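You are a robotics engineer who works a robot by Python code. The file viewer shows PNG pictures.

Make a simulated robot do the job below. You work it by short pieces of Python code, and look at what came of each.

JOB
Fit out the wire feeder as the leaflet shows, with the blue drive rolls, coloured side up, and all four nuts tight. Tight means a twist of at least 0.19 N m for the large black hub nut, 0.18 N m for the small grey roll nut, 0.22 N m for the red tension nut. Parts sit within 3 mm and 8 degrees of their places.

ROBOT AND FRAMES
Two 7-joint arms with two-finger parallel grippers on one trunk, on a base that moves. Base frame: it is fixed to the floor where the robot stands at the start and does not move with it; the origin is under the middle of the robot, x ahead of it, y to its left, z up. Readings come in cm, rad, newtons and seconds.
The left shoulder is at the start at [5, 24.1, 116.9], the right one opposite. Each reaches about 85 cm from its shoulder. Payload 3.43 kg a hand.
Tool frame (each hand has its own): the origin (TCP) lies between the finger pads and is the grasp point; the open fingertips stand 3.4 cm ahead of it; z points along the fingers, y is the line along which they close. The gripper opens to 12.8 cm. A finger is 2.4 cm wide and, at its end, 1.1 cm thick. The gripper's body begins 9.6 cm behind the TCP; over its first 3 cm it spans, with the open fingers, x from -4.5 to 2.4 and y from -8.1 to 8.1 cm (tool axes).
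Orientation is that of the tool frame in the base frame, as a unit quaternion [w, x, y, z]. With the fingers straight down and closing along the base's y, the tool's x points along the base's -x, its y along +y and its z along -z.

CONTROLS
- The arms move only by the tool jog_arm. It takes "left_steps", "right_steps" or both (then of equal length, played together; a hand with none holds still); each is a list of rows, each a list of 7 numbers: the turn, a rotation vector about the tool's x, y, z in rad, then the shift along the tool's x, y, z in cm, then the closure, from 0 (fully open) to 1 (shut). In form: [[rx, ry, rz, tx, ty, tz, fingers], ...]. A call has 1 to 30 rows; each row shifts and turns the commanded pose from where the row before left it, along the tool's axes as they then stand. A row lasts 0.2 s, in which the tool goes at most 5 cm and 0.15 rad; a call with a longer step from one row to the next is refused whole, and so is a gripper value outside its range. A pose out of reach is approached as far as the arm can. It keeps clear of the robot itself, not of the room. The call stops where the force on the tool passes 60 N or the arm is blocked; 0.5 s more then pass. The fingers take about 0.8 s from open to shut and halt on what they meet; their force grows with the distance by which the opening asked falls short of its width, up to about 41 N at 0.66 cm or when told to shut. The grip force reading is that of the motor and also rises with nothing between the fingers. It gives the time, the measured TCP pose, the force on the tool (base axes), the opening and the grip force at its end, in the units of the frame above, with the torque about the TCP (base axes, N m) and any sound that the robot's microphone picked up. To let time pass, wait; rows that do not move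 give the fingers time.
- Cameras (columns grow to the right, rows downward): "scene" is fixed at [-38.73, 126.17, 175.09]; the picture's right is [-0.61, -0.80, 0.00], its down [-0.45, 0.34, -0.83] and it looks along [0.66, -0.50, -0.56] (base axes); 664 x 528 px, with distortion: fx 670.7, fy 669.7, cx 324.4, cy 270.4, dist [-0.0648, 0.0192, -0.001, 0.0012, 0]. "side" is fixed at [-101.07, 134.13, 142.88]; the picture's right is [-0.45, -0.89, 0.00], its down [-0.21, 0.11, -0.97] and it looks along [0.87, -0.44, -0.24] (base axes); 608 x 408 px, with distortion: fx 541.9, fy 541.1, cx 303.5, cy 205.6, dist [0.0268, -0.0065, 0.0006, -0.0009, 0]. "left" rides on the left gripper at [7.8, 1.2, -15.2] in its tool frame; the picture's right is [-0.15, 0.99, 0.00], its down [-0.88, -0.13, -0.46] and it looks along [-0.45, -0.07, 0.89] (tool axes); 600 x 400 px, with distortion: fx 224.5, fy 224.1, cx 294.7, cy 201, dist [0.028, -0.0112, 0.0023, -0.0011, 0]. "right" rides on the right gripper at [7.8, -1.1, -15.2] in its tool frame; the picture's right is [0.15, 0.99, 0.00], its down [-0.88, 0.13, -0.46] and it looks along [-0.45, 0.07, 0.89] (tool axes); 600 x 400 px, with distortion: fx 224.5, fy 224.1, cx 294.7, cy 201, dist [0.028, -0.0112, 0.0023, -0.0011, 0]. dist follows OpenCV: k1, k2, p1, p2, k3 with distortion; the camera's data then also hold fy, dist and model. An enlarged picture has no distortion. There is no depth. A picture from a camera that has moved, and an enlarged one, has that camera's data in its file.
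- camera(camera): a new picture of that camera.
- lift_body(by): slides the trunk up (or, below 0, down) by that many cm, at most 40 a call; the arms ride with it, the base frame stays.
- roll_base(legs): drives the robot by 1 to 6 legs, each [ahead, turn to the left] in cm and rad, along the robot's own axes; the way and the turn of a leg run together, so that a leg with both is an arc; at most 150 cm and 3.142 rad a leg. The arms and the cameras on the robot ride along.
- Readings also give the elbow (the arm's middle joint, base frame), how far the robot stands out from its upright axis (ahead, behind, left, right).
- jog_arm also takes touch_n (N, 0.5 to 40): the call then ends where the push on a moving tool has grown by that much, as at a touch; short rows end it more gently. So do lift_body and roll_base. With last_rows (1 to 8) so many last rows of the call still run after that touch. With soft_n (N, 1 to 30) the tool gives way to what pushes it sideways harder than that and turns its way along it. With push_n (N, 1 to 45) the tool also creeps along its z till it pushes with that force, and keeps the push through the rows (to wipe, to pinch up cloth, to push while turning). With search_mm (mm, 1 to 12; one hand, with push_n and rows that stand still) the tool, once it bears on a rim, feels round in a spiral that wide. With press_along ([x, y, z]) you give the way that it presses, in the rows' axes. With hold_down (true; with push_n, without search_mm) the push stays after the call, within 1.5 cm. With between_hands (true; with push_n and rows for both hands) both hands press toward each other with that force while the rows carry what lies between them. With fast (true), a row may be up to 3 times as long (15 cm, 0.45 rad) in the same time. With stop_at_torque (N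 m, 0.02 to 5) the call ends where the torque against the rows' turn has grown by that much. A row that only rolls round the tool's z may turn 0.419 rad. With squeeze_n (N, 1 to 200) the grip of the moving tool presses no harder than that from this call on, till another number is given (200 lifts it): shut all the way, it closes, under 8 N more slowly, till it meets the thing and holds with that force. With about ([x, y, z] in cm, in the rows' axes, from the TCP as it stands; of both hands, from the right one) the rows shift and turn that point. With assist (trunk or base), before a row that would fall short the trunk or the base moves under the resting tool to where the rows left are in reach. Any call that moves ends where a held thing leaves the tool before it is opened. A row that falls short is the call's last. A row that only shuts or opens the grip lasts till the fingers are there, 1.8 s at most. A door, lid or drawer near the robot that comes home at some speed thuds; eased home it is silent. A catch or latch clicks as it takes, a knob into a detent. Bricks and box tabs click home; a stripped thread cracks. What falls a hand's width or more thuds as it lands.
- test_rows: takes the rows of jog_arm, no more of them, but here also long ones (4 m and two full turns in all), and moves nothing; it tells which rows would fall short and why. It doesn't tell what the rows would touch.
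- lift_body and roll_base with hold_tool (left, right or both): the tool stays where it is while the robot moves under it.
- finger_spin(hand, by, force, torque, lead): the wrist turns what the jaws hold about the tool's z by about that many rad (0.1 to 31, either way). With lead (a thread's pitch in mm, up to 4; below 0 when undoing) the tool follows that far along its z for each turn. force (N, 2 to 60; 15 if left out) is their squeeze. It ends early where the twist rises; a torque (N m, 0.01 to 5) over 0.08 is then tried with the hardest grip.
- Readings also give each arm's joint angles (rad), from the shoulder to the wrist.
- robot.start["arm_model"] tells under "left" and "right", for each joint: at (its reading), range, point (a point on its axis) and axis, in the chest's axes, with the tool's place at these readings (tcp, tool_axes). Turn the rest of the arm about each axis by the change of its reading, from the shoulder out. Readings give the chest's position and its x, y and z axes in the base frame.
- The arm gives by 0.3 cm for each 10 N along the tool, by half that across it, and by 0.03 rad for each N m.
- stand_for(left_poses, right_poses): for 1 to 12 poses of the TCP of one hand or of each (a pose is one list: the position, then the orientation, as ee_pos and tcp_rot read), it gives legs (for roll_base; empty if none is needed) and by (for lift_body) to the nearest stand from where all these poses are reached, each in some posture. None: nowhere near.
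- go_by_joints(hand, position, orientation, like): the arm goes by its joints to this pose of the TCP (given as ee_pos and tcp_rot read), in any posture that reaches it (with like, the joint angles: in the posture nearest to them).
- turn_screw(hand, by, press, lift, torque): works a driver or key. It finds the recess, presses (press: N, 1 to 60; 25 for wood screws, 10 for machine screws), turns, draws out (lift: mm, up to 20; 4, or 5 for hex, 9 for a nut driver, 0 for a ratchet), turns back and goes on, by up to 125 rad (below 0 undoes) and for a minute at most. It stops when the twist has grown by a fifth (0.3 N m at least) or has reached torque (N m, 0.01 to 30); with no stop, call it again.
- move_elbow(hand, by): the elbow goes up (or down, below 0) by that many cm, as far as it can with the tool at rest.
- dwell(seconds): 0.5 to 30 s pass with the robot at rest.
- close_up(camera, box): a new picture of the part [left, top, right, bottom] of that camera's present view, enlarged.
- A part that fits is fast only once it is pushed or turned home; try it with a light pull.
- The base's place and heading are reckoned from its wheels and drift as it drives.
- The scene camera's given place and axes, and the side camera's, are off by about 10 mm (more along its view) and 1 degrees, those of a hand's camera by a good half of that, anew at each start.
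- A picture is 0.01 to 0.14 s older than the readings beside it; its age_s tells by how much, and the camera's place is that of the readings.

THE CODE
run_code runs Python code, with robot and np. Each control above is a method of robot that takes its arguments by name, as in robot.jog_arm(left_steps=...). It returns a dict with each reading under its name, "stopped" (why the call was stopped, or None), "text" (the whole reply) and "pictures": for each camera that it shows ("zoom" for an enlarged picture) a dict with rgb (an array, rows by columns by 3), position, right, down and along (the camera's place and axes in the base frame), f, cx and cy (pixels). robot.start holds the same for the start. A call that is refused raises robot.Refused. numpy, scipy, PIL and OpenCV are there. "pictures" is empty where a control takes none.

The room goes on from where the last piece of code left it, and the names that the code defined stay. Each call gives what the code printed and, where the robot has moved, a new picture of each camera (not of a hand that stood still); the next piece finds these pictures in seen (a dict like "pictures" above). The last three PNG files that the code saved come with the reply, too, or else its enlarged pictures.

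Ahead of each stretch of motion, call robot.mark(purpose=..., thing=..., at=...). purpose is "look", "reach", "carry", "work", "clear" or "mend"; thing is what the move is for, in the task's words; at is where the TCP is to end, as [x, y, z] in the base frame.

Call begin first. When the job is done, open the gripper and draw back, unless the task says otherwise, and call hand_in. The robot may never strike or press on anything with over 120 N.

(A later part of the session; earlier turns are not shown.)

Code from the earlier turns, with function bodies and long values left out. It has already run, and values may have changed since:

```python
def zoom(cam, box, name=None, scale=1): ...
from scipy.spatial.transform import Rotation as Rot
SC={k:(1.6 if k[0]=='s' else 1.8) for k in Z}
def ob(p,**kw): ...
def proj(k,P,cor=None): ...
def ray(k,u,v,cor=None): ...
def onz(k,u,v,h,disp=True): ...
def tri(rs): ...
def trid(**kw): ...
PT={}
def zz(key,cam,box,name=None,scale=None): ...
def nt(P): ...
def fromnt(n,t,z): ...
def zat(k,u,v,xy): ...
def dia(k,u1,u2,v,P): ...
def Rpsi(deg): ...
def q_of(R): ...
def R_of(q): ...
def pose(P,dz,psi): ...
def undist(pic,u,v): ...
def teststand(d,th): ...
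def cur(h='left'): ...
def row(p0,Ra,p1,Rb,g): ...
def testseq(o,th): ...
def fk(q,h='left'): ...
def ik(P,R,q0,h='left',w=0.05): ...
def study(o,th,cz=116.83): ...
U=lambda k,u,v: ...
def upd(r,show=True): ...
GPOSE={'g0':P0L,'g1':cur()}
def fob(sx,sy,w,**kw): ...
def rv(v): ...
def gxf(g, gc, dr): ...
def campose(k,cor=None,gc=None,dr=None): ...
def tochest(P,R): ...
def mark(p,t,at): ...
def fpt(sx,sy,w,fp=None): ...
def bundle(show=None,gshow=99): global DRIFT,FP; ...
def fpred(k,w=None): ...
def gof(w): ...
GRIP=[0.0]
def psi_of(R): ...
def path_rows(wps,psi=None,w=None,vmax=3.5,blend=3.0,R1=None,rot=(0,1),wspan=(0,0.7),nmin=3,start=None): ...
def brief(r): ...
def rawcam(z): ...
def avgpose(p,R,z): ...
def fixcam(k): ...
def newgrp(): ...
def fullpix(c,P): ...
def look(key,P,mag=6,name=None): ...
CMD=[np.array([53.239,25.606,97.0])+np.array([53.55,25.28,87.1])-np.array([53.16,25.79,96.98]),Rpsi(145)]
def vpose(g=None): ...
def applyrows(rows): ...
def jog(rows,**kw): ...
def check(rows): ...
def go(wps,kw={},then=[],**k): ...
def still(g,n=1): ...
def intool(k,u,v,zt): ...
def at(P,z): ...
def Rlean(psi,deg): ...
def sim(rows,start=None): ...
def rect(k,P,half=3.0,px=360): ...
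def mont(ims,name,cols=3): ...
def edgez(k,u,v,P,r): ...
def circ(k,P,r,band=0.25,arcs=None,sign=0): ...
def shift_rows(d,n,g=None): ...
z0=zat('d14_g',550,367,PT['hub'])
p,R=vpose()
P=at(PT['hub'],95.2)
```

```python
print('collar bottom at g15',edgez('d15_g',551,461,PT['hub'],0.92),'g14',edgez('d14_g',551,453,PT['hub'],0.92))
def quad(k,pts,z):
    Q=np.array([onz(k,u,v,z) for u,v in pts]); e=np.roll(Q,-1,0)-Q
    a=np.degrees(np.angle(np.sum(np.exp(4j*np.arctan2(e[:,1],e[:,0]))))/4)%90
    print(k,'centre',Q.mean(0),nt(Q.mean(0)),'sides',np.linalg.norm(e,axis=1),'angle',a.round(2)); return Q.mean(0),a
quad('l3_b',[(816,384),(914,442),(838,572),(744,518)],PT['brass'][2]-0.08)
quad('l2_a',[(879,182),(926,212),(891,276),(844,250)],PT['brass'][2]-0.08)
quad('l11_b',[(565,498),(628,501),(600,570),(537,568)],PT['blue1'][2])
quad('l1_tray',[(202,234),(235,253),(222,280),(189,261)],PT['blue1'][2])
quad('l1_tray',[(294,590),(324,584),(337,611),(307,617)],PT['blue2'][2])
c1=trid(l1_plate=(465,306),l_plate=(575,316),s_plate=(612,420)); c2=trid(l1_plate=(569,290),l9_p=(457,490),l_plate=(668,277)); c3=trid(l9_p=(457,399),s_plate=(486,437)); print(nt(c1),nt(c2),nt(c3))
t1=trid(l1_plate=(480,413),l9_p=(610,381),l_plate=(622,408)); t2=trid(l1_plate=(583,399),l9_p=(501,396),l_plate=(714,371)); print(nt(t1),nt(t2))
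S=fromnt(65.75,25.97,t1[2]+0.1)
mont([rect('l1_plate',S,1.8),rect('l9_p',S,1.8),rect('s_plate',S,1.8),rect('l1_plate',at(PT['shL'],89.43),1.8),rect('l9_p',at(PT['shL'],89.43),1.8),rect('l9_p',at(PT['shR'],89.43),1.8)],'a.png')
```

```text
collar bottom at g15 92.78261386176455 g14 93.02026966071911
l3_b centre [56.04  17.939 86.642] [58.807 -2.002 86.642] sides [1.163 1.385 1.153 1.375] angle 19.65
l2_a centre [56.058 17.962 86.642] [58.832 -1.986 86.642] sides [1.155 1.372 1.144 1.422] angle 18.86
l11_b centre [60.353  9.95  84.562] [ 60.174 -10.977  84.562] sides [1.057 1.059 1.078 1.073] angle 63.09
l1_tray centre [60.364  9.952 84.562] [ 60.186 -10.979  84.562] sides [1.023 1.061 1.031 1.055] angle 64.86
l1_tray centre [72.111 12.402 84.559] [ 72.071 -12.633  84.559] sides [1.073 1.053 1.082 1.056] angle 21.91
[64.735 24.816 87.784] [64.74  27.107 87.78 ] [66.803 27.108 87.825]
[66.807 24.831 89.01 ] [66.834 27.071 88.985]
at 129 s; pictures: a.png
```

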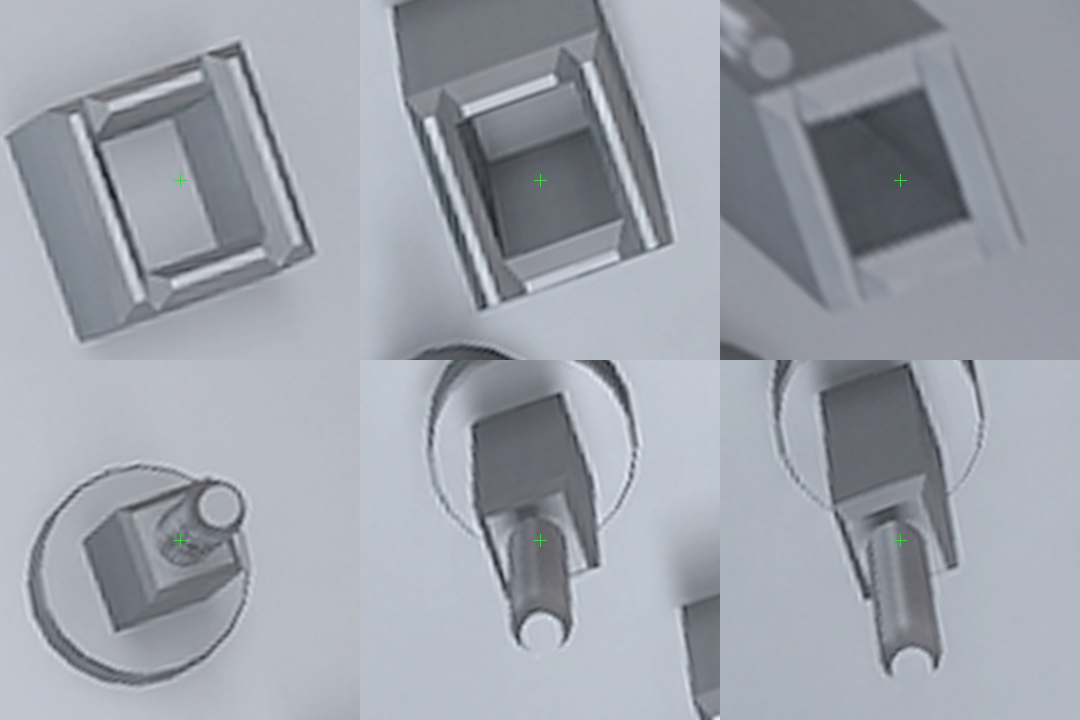

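```python
PT['sock']=fromnt(65.78,25.965,89.15)
p,R=GPOSE['g16']; CMD[0]=p-[0.06,0.10,0]; CMD[1]=R.copy()
tg=at(PT['brass'],91.3)
rows=path_rows([at(CMD[0],101),at(tg,99),tg],psi=109.7,w=3.2,wspan=(0.15,0.8),rot=(0.06,0.9),vmax=4.5,blend=2.0,start=tuple(CMD))
print(len(rows),robot.test_rows(left_steps=rows)['text'])
Rb=Rpsi(109.7)
ext=[row(tg,Rb,at(tg,88.3),Rb,.8),row(at(tg,88.3),Rb,at(PT['sock'],96),Rb,.8),row(at(PT['sock'],96),Rb,at(PT['blue2'],88),Rb,.8)]
print(robot.test_rows(left_steps=rows+ext)['text'])
```

```text
24 every row is in reach
every row is in reach
at 129 s; pictures: scene, side
```

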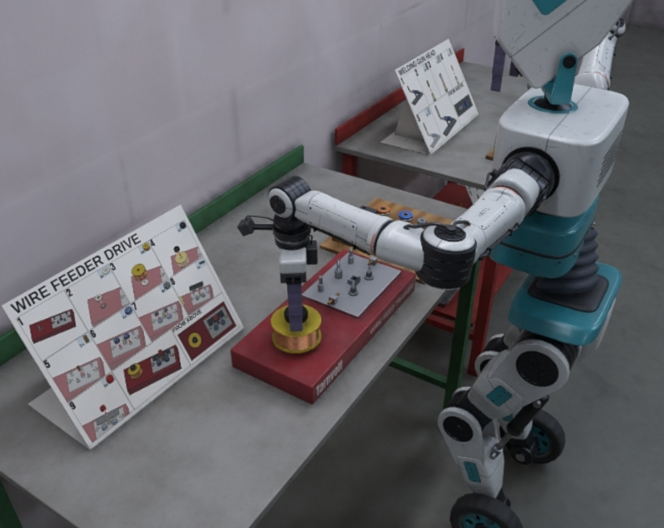

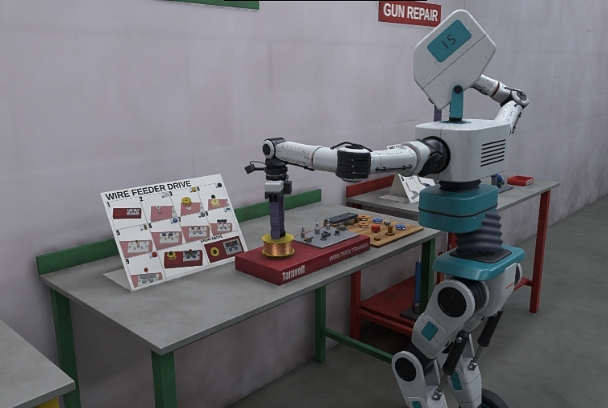

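```python
GRIP[0]=gof(6.97)
rows=path_rows([at(CMD[0],101),at(tg,99),tg],psi=109.7,w=3.2,wspan=(0.15,0.8),rot=(0.06,0.9),vmax=4.5,blend=2.0,start=tuple(CMD))
mark('reach','brass guide',at(PT['brass'],88.4))
jog(rows)
newgrp()
look('l17_a',PT['brass']+[2,0,0],3,'a.png');look('s17_g',PT['brass'],6,'b.png');look('d17_h',PT['hub'],6,'c.png')
for k,n in(('l17_a','brass'),('l17_a','red'),('s17_g','brass')): print((proj(k,PT[n])+.5)*SC[k])
fpred('s17_g')
```

```text
clock: 134.1; force: [-0.6, -0.8, -0.2]; wrist_torque: [-0.02, 0.01, 0.02]; gripper_width: 3.3; finger_force: 0.0; joint angles: [1.445, 0.346, -1.536, 2.168, -1.67, 1.632, 0.251]; left joints allow a turn about the tool's z of: [3.142, -2.793]; robot x, y, heading: [29.69, 4.95, 0.341]; chest position: [30.17, 5.16, 116.98]
   TCP [56.38 18.08 91.15] psi 110.11 lean mrad [-4.4  0.7] stopped: None
   meas-cmd [ 0.325  0.147 -0.15 ] 24 rows
g17 avg pose [56.373 18.124 91.18 ] cmd [56.055 17.933 91.3  ]
[653.541 376.03 ]
[335.238 432.8  ]
[531.444 420.587]
s17_g 1 1 [600. 382.]
s17_g 1 -1 [481. 346.]
s17_g -1 1 [564. 422.]
s17_g -1 -1 [443. 386.]
at 134 s; pictures: scene, left, side, a.png, b.png, c.png
```

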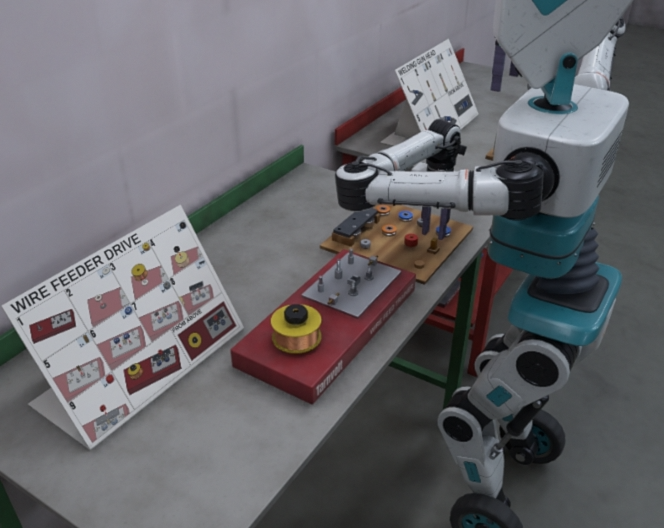

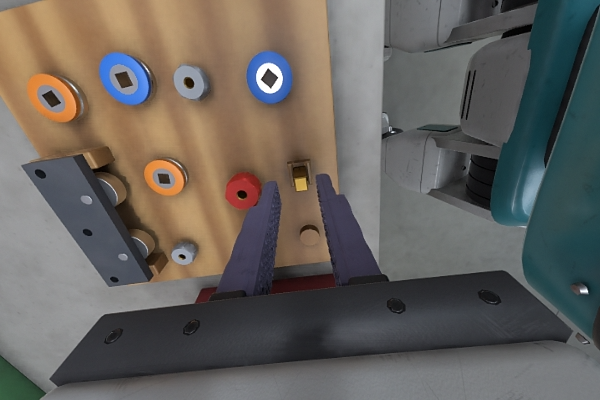

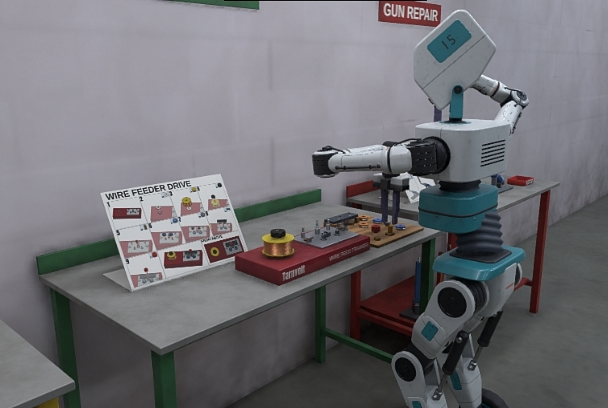

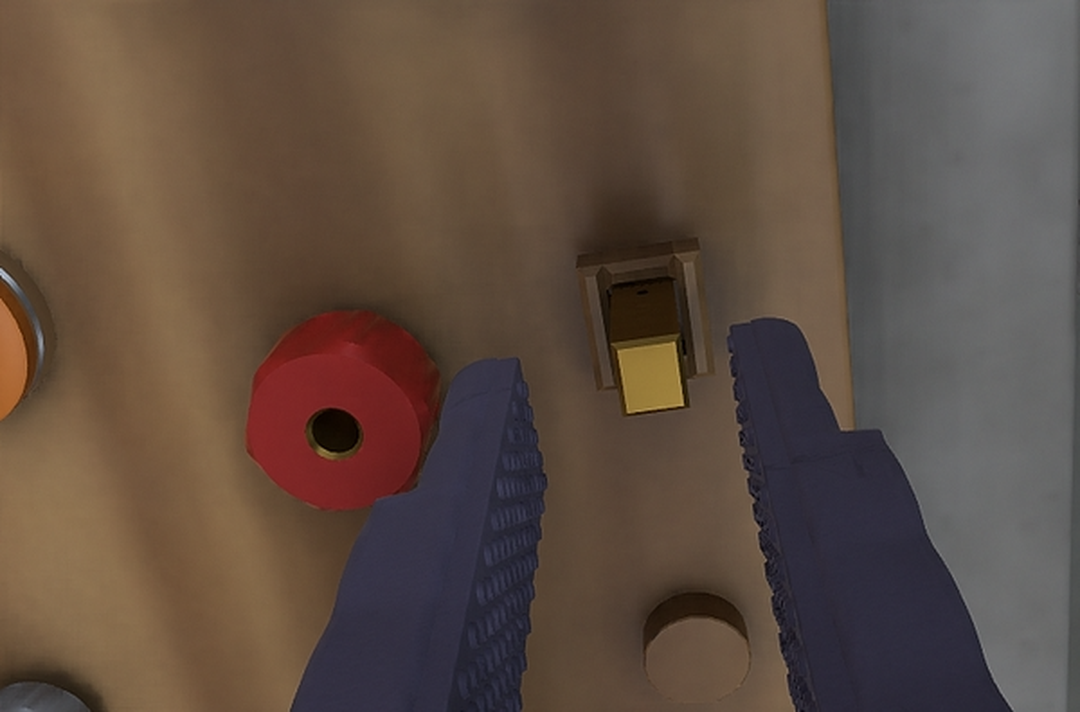

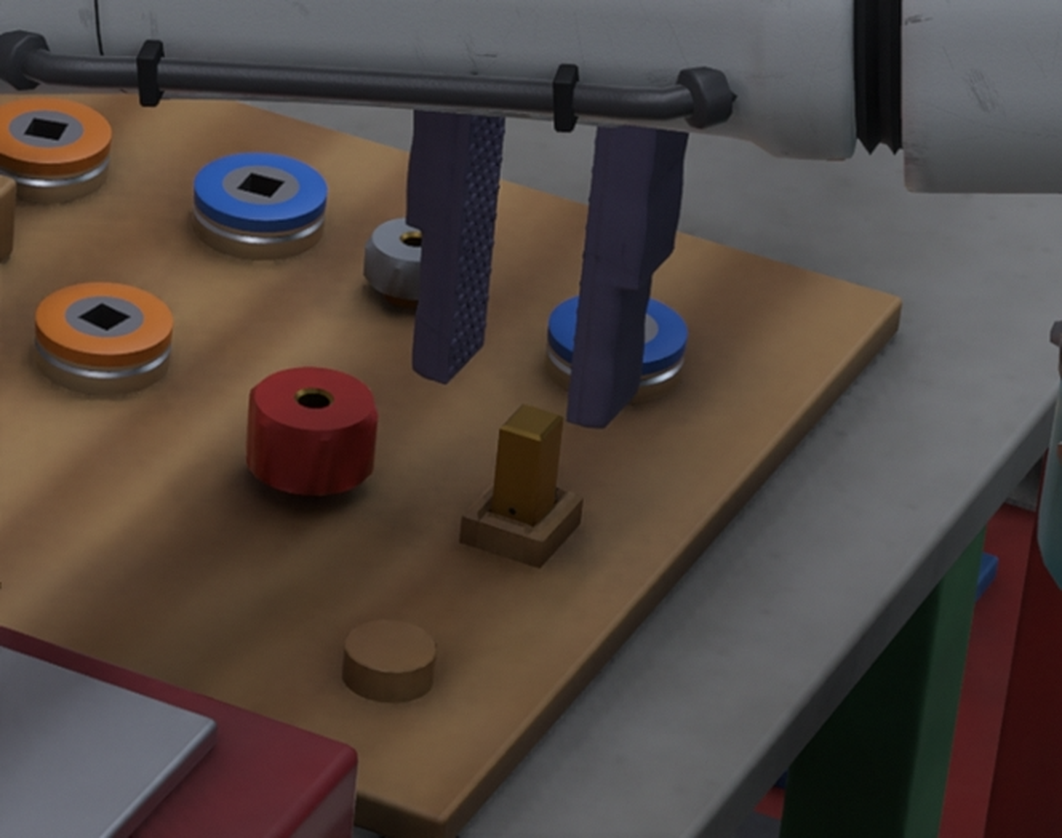

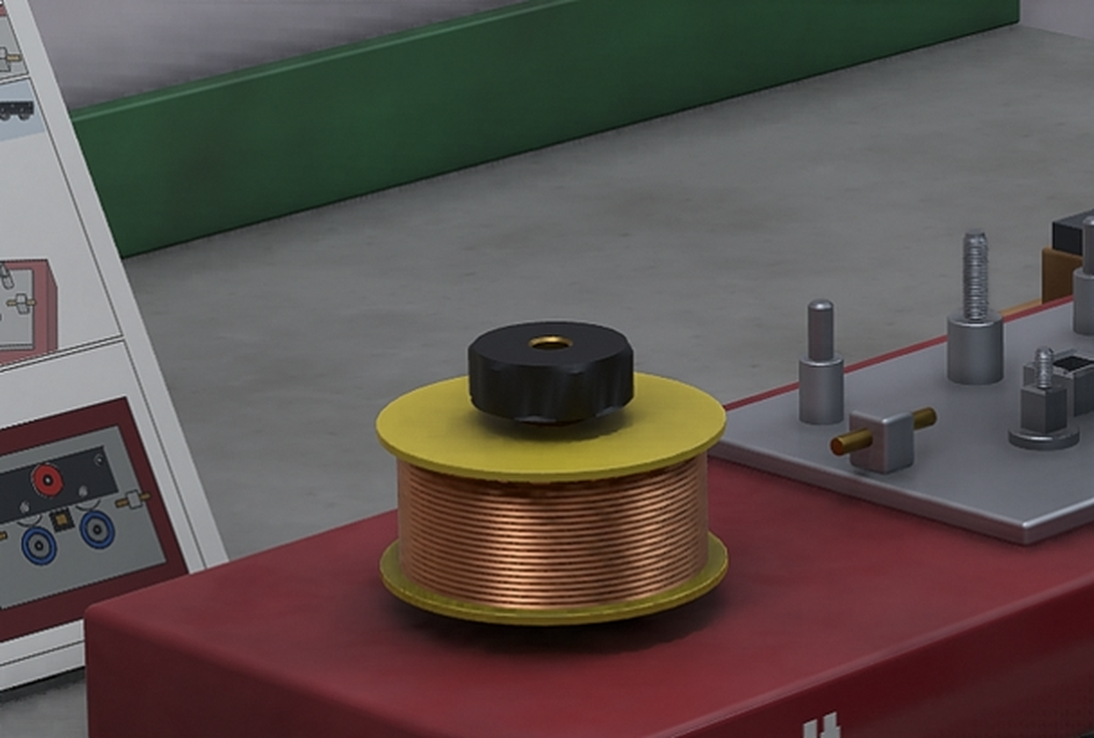

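```python
print('black top',zat('d17_h',550,342,PT['hub']))
ob('brass',l17_a=(651,377.5));ob('red',l17_a=(334.5,433.5))
fob(1,-1,3.3,s17_g=(483,344),l17_a=(518,357));fob(-1,-1,3.3,s17_g=(445,384));fob(-1,1,3.3,s17_g=(566,419));fob(1,1,3.3,l17_a=(731,325))
look('l17_b',PT['blue1']+[2.5,1,0],3.8,'a.png');look('l17_c',(PT['blue2']+PT['or2'])/2,4,'b.png');look('l17_d',PT['barM'],2.7,'c.png')
for k,n in(('l17_b','blue1'),('l17_b','grey1'),('l17_c','blue2'),('l17_c','or2'),('l17_d','barL'),('l17_d','barM'),('l17_d','barR')): print(n,(proj(k,PT[n])+.5)*SC[k])
```

```text
black top 94.74737172910656
blue1 [752.851 307.341]
grey1 [208.159 339.351]
blue2 [801.407 289.463]
or2 [299.545 426.051]
barL [556.076 581.272]
barM [429.373 356.534]
barR [206.387  74.661]
at 134 s; pictures: a.png, b.png, c.png
```

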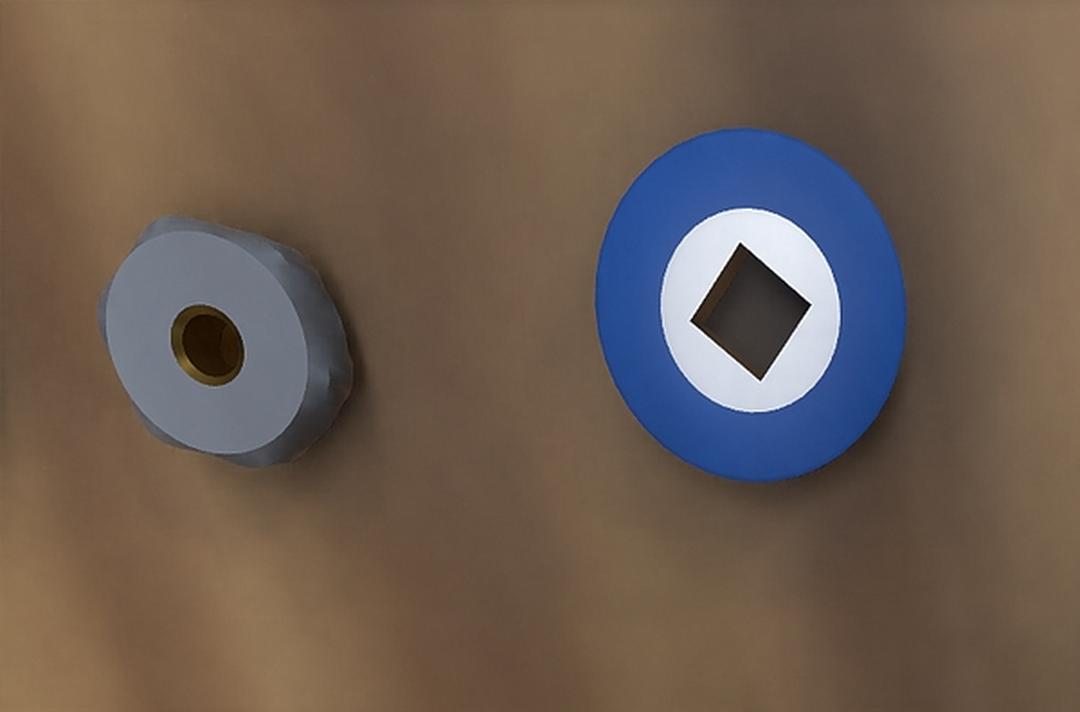

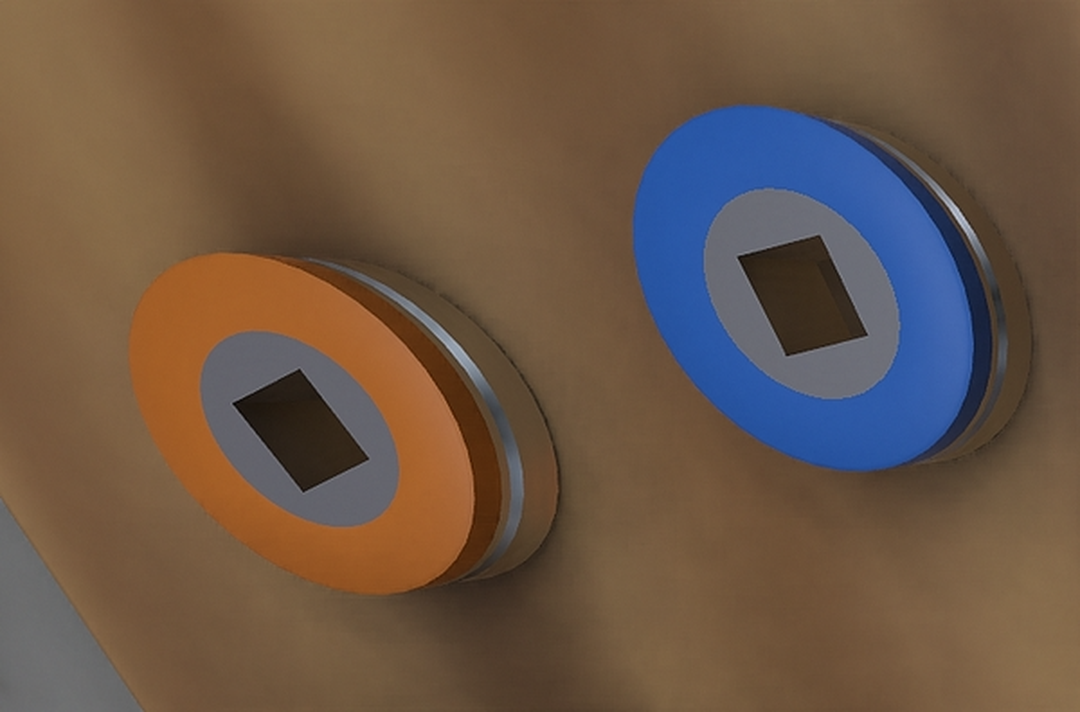

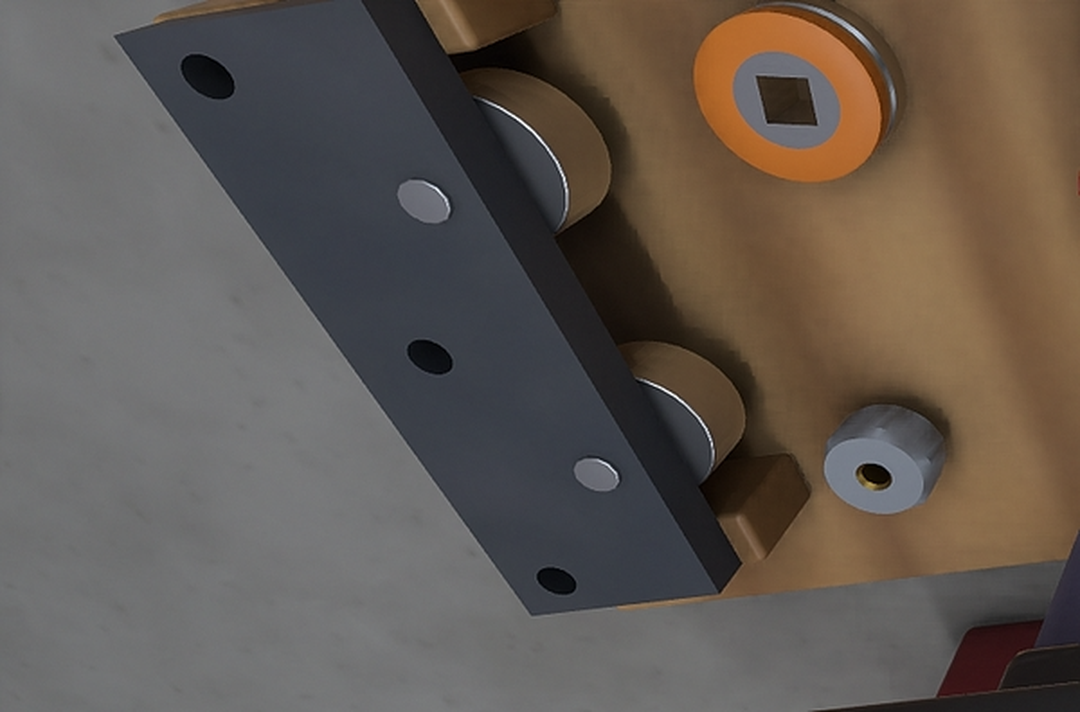

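```python
ob('blue1',l17_b=(751,312.5));ob('grey1',l17_b=(207.5,345));ob('blue2',l17_c=(803,296.5));ob('or2',l17_c=(301.5,431.5))
ob('barR',l17_d=(208,77));ob('barM',l17_d=(430,357));ob('barL',l17_d=(557,581));ob('rivR',l17_d=(424,201));ob('rivL',l17_d=(596,474));ob('or1',l17_d=(787,100.5));ob('grey2',l17_d=(873.5,476.5))
bundle(['brass','blue1','blue2','shL','shR','postM'],3)
quad('l17_b',[(740,242),(811,305),(761,381),(691,320)],PT['blue1'][2]);quad('l17_c',[(737,257),(820,235),(868,335),(786,356)],PT['blue2'][2])
def resync(pos=True):
    p,R=vpose(); print('true-cmd',p-CMD[0],Rot.from_matrix(R@CMD[1].T).as_rotvec()*1000)
    CMD[0]=p.copy(); CMD[1]=R.copy()
resync()
go([at(PT['brass'],90.3),at(PT['brass'],88.42)],psi=109.7,vmax=1.2,w=2.4,blend=0.5,then=still(1),kw=dict(squeeze_n=25))
newgrp()
look('l18_a',PT['brass'],6,'a.png');look('s18_g',PT['brass'],6,'b.png');
for k,n in(('l18_a','brass'),('s18_g','brass')): print((proj(k,PT[n])+.5)*SC[k])
```

```text
chi2 133.9 rms 0.53 drift [ 0.185 -0.148  0.003] finger [1.17  0.079 3.394 0.015] [0.01  0.008 0.048 0.033]
s [-0.965  0.21   0.447] [ 0.491 -1.108 -1.85 ] sd [0.043 0.056 0.05 ] [0.147 0.119 0.166]
d [-0.226 -0.019  0.476] [ 0.874 -0.113  0.695] sd [0.047 0.065 0.045] [0.205 0.157 0.209]
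l [ 0.103 -0.4    0.541] [-0.146 -0.427  0.313] sd [0.047 0.045 0.059] [0.019 0.041 0.054]
g11 [-0.001 -0.224  0.075] [ 0.032  0.052 -0.029]
g13 [ 0.    -0.013  0.034] [ 0.014 -0.033 -0.012]
g17 [0.115 0.32  0.095] [-0.019 -0.043  0.052]
blue1 [60.359  9.958 84.558] [ 60.183 -10.971  84.558] [0.051 0.053 0.062]
blue2 [72.108 12.417 84.559] [ 72.073 -12.617  84.559] [0.057 0.056 0.064]
brass [56.064 17.942 86.715] [58.831 -2.007 86.715] [0.045 0.046 0.062]
postM [57.03  48.004 92.52 ] [69.874 25.97  92.52 ] [0.039 0.033 0.059]
shL [50.224 49.267 90.67 ] [63.892 29.453 90.67 ] [0.036 0.031 0.059]
shR [52.58  42.689 90.677] [63.893 22.466 90.677] [0.037 0.033 0.059]
l17_b centre [60.357  9.959 84.558] [ 60.181 -10.97   84.558] sides [1.066 1.057 1.065 1.05 ] angle 62.62
l17_c centre [72.11  12.422 84.559] [ 72.077 -12.613  84.559] sides [1.068 1.06  1.078 1.059] angle 23.07
true-cmd [ 0.298  0.148 -0.068] [0.626 4.408 7.335]
clock: 136.6; force: [-0.6, 0.2, 0.2]; wrist_torque: [0.04, -0.02, 0.02]; gripper_width: 1.11; finger_force: 20.0; joint angles: [1.395, 0.351, -1.595, 2.173, -1.759, 1.59, 0.246]; left joints allow a turn about the tool's z of: [3.142, -2.793]; robot x, y, heading: [29.69, 4.95, 0.341]; chest position: [30.17, 5.16, 116.98]
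   TCP [56.1  17.99 88.38] psi 109.63 lean mrad [2.8 0.5] stopped: None
   meas-cmd [ 0.036  0.048 -0.04 ] 5 rows
g18 avg pose [56.174 18.011 88.317] cmd [56.064 17.942 88.42 ]
[537.494 358.519]
[531.43  420.543]
at 137 s; pictures: scene, left, side, a.png, b.png
```

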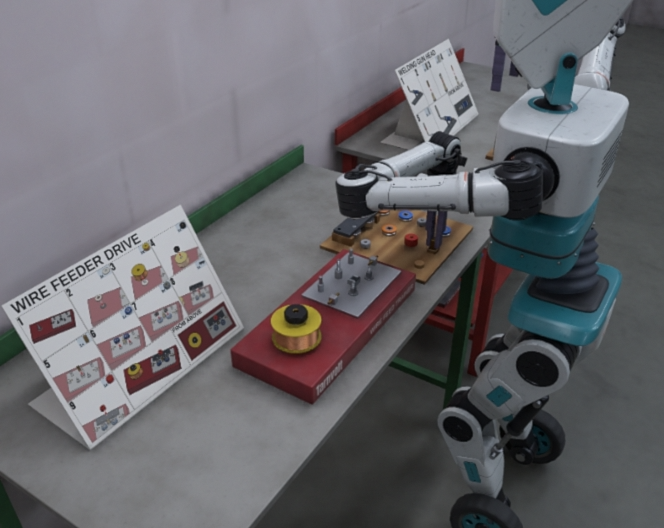

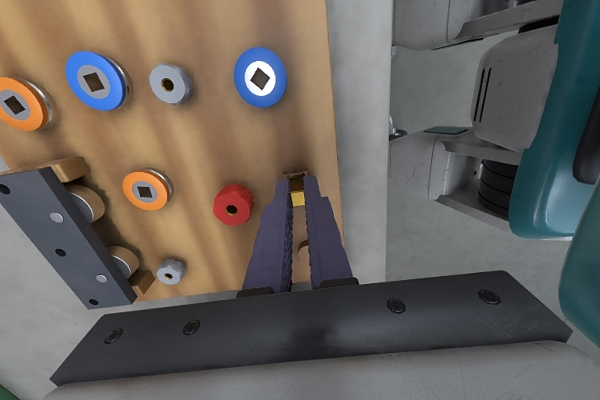

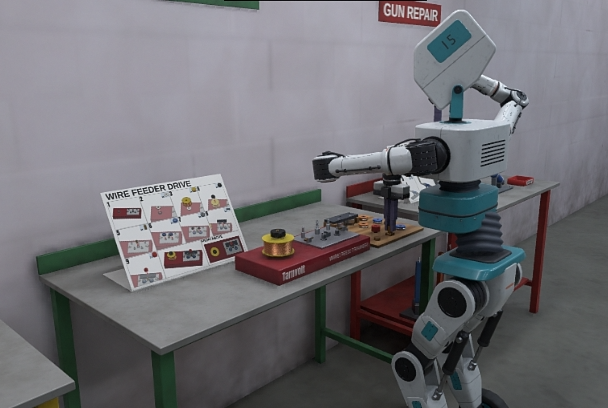

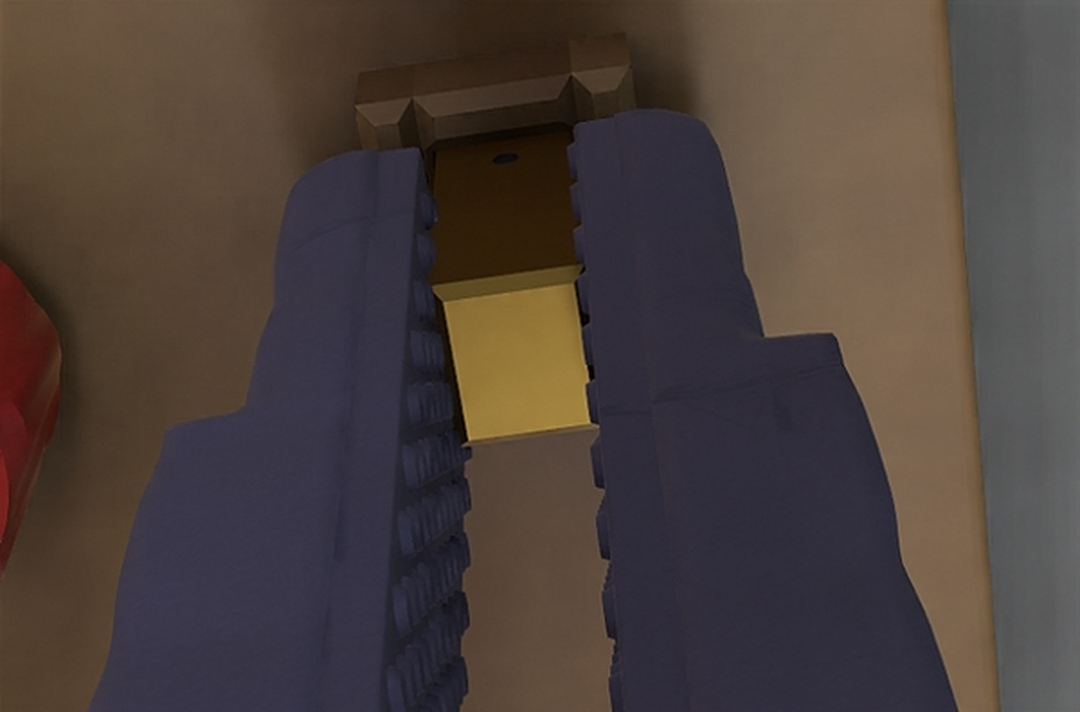

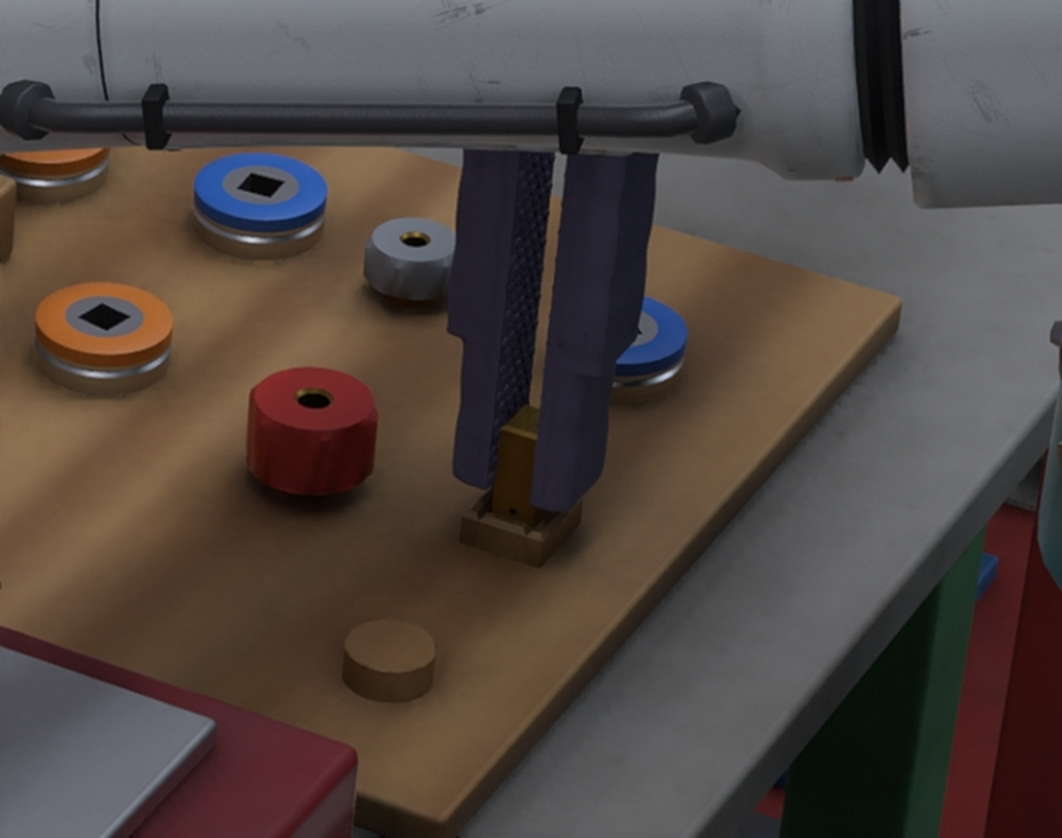

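```python
print(intool('l18_a',518,364,1.7))
tg=at(PT['sock'],95.1)
mark('carry','brass guide',at(PT['sock'],93.05))
go([at(CMD[0],98.5),at(tg,99),tg],vmax=4.0,blend=4)
newgrp();p,R=vpose();P=p+R@[0,0,5]
look('l19_a',P+[0.5,-1.5,0],3.5,'a.png');look('s19_g',P,6,'b.png');look('d19_g',P,6,'c.png');
for k,n in(('l19_a','shR'),('l19_a','postR'),('l19_a','postM')): print(n,(proj(k,PT[n])+.5)*SC[k])
fpred('s19_g');fpred('d19_g')
```

```text
[-0.044 -0.03   1.7  ]
clock: 139.8; force: [-0.2, 0.5, -1.1]; wrist_torque: [0.02, 0.0, -0.03]; gripper_width: 1.1; finger_force: 24.8; joint angles: [1.4, 1.279, -1.312, 2.185, -1.56, 1.676, -0.675]; left joints allow a turn about the tool's z of: [2.269, -3.665]; robot x, y, heading: [29.68, 4.95, 0.341]; chest position: [30.07, 5.01, 116.78]
   TCP [53.23 46.5  95.12] psi 109.63 lean mrad [3.9 2.1] stopped: None
   meas-cmd [ 0.053 -0.119  0.02 ] 14 rows
g19 avg pose [53.286 46.581 95.121] cmd [53.177 46.619 95.1  ]
shR [660.177 219.569]
postR [118.057  80.189]
postM [275.244 565.568]
s19_g 1 1 [583. 344.]
s19_g 1 -1 [537. 328.]
s19_g -1 1 [533. 393.]
s19_g -1 -1 [486. 376.]
d19_g 1 1 [587. 320.]
d19_g 1 -1 [557. 312.]
d19_g -1 1 [538. 335.]
d19_g -1 -1 [508. 327.]
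at 140 s; pictures: scene, left, side, a.png, b.png, c.png
```

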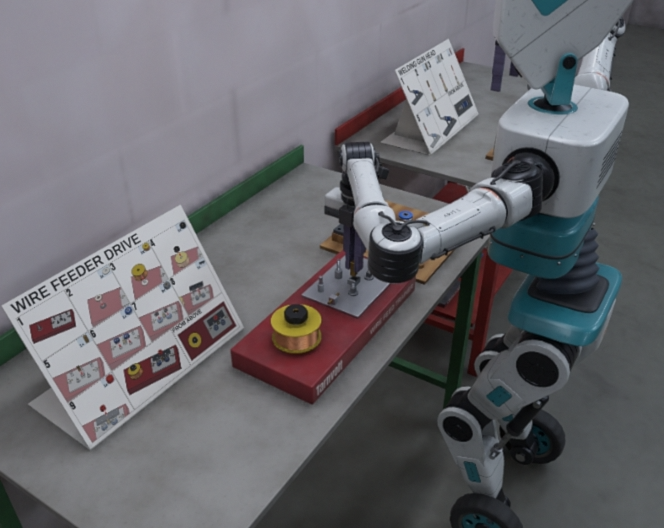

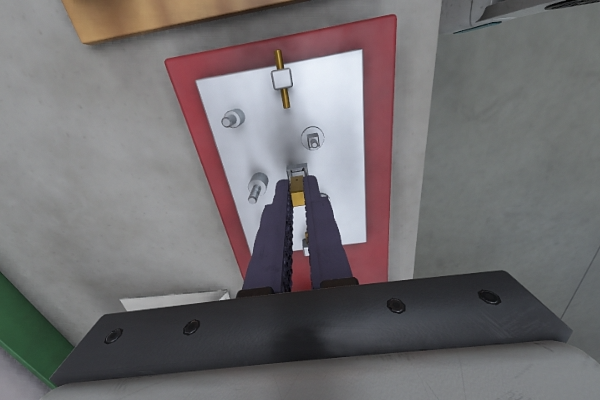

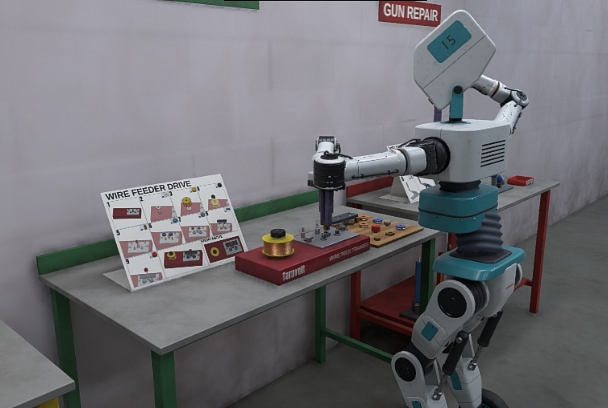

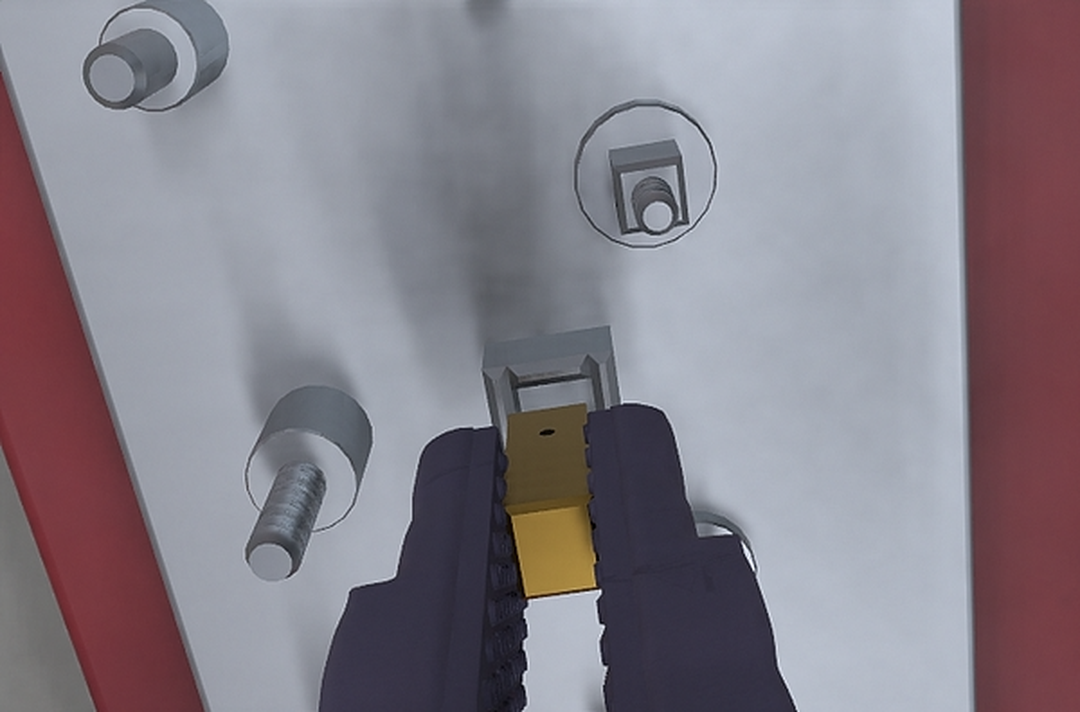

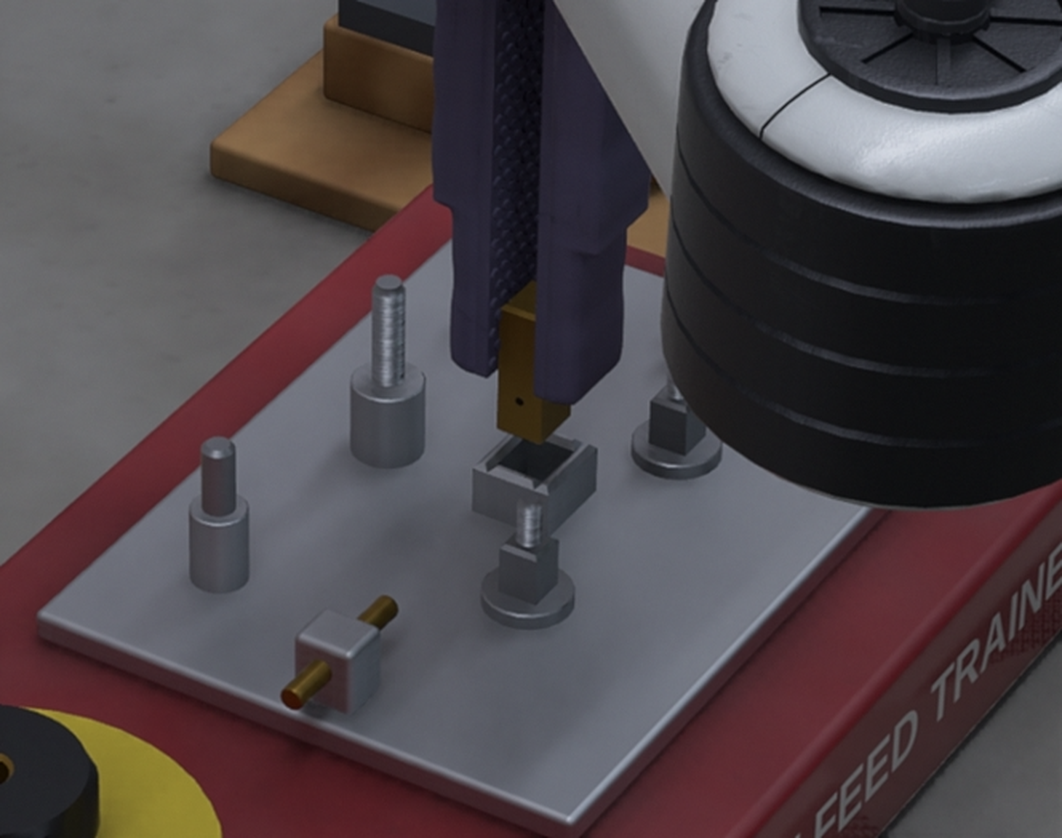

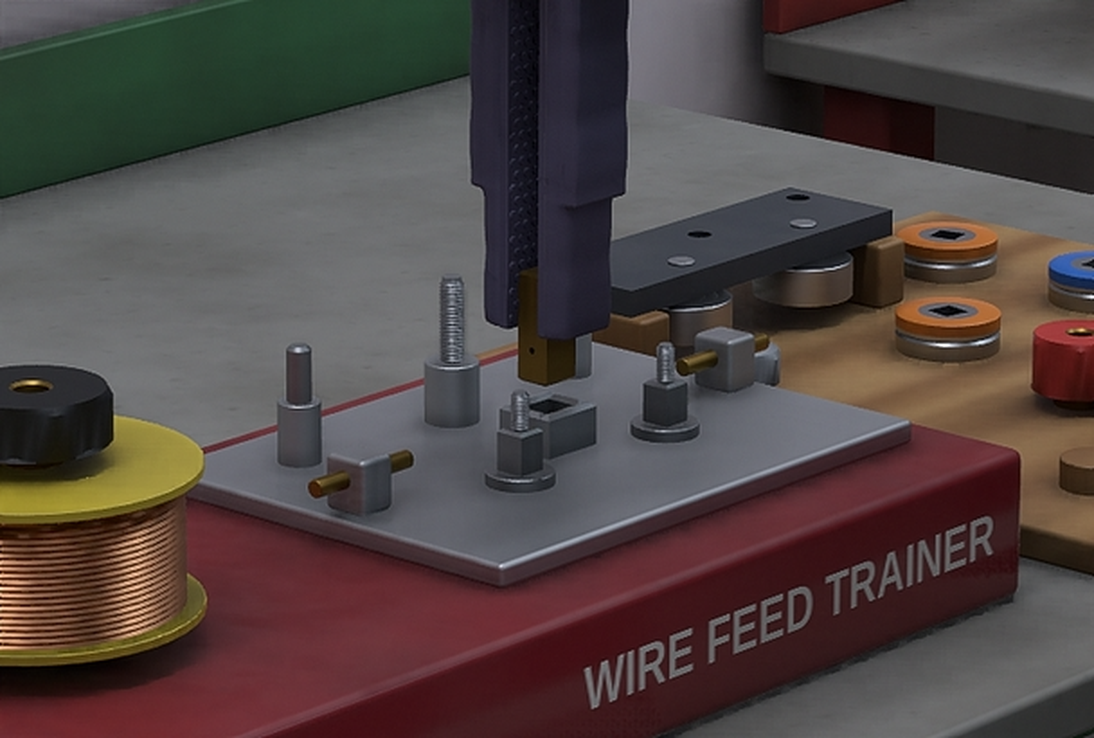

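```python
ob('shR',l19_a=(657,216));ob('postR',l19_a=(111.5,78));ob('postM',l19_a=(270.5,562))
fob(-1,-1,1.1,s19_g=(488,377),d19_g=(508,328))
ob('b19',l19_a=(586,403),s19_g=(570,413),d19_g=(577,374))
ob('skA',l19_a=(610,326),l1_plate=(465,306),l_plate=(575,316),s_plate=(612,420))
bundle(['b19','skA','shR','shL','postM'],2)
p,R=vpose(); print('tcp',nt(p),'true-cmd',p-CMD[0])
zb=PT['b19'][2]
print('brass bottom corners',nt(onz('l19_a',508,415,zb)),nt(onz('l19_a',586,403,zb)),nt(onz('s19_g',498,428,zb)),nt(onz('s19_g',540,442,zb)))
print('socket base corners',nt(onz('l19_a',484,345,PT['skA'][2])),nt(onz('l19_a',610,326,PT['skA'][2])))
print('top',nt(onz('l19_a',553,551,p[2]-1.7)))
```

```text
chi2 147.1 rms 0.54 drift [ 0.198 -0.164  0.004] finger [1.17  0.079 3.395 0.017] [0.009 0.008 0.048 0.032]
s [-0.96   0.211  0.451] [ 0.486 -1.1   -1.847] sd [0.042 0.056 0.049] [0.146 0.118 0.165]
d [-0.22  -0.016  0.479] [ 0.863 -0.094  0.692] sd [0.047 0.065 0.045] [0.204 0.155 0.207]
l [ 0.097 -0.406  0.547] [-0.145 -0.431  0.313] sd [0.046 0.045 0.059] [0.019 0.04  0.054]
g17 [0.05  0.273 0.141] [-0.013 -0.046  0.052]
g19 [ 0.227  0.044 -0.303] [-0.058  0.026  0.002]
b19 [52.932 45.743 90.052] [65.254 25.223 90.052] [0.037 0.034 0.06 ]
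postM [57.042 47.996 92.511] [69.883 25.958 92.511] [0.036 0.032 0.058]
shL [50.231 49.263 90.667] [63.898 29.447 90.667] [0.034 0.031 0.058]
shR [52.583 42.682 90.675] [63.893 22.458 90.675] [0.034 0.032 0.058]
skA [52.587 45.187 87.775] [64.741 24.815 87.775] [0.036 0.032 0.063]
tcp [65.823 25.936 95.123] true-cmd [ 0.05  -0.013  0.023]
brass bottom corners [66.447 25.23  90.052] [65.252 25.225 90.052] [66.399 26.658 90.052] [65.276 26.619 90.052]
socket base corners [66.832 24.804 87.775] [64.736 24.811 87.775]
top [65.883 25.949 93.423]
at 140 s; pictures: none, as the robot has not moved
```

```python
d=fromnt(-0.065,0.03,-0.4)
r=jog(shift_rows(d,2)+shift_rows([0,0,-2.1],12),touch_n=6)
newgrp();p,R=vpose();P=PT['sock']
look('l20_a',P+[0.5,-1.5,0],3.5,'a.png');look('s20_g',P,6,'b.png');look('d20_g',P,6,'c.png');
```

```text
clock: 143.3; force: [-1.2, 0.1, -0.3]; wrist_torque: [-0.02, 0.02, -0.01]; gripper_width: 1.1; finger_force: 24.4; joint angles: [1.351, 1.285, -1.335, 2.189, -1.611, 1.625, -0.677]; left joints allow a turn about the tool's z of: [2.269, -3.665]; robot x, y, heading: [29.69, 4.95, 0.341]; chest position: [30.07, 4.99, 116.78]; stopped in row 14 (left hand): the force on the tool changed by as much as was asked; the commanded pose now lies on the row's line, as far along as the tool got
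   TCP [53.18 46.5  92.96] psi 109.63 lean mrad [3.9 2.1] stopped: stopped in row 14 (left hand): the force on the tool changed by as much as was asked; the commanded pose now lies on the row's line, as far along as the tool got
   meas-cmd [ 0.074 -0.126  0.36 ] 14 rows
g20 avg pose [53.2   46.548 92.941] cmd [53.106 46.626 92.6  ]
at 143 s; pictures: scene, left, side, a.png, b.png, c.png
```

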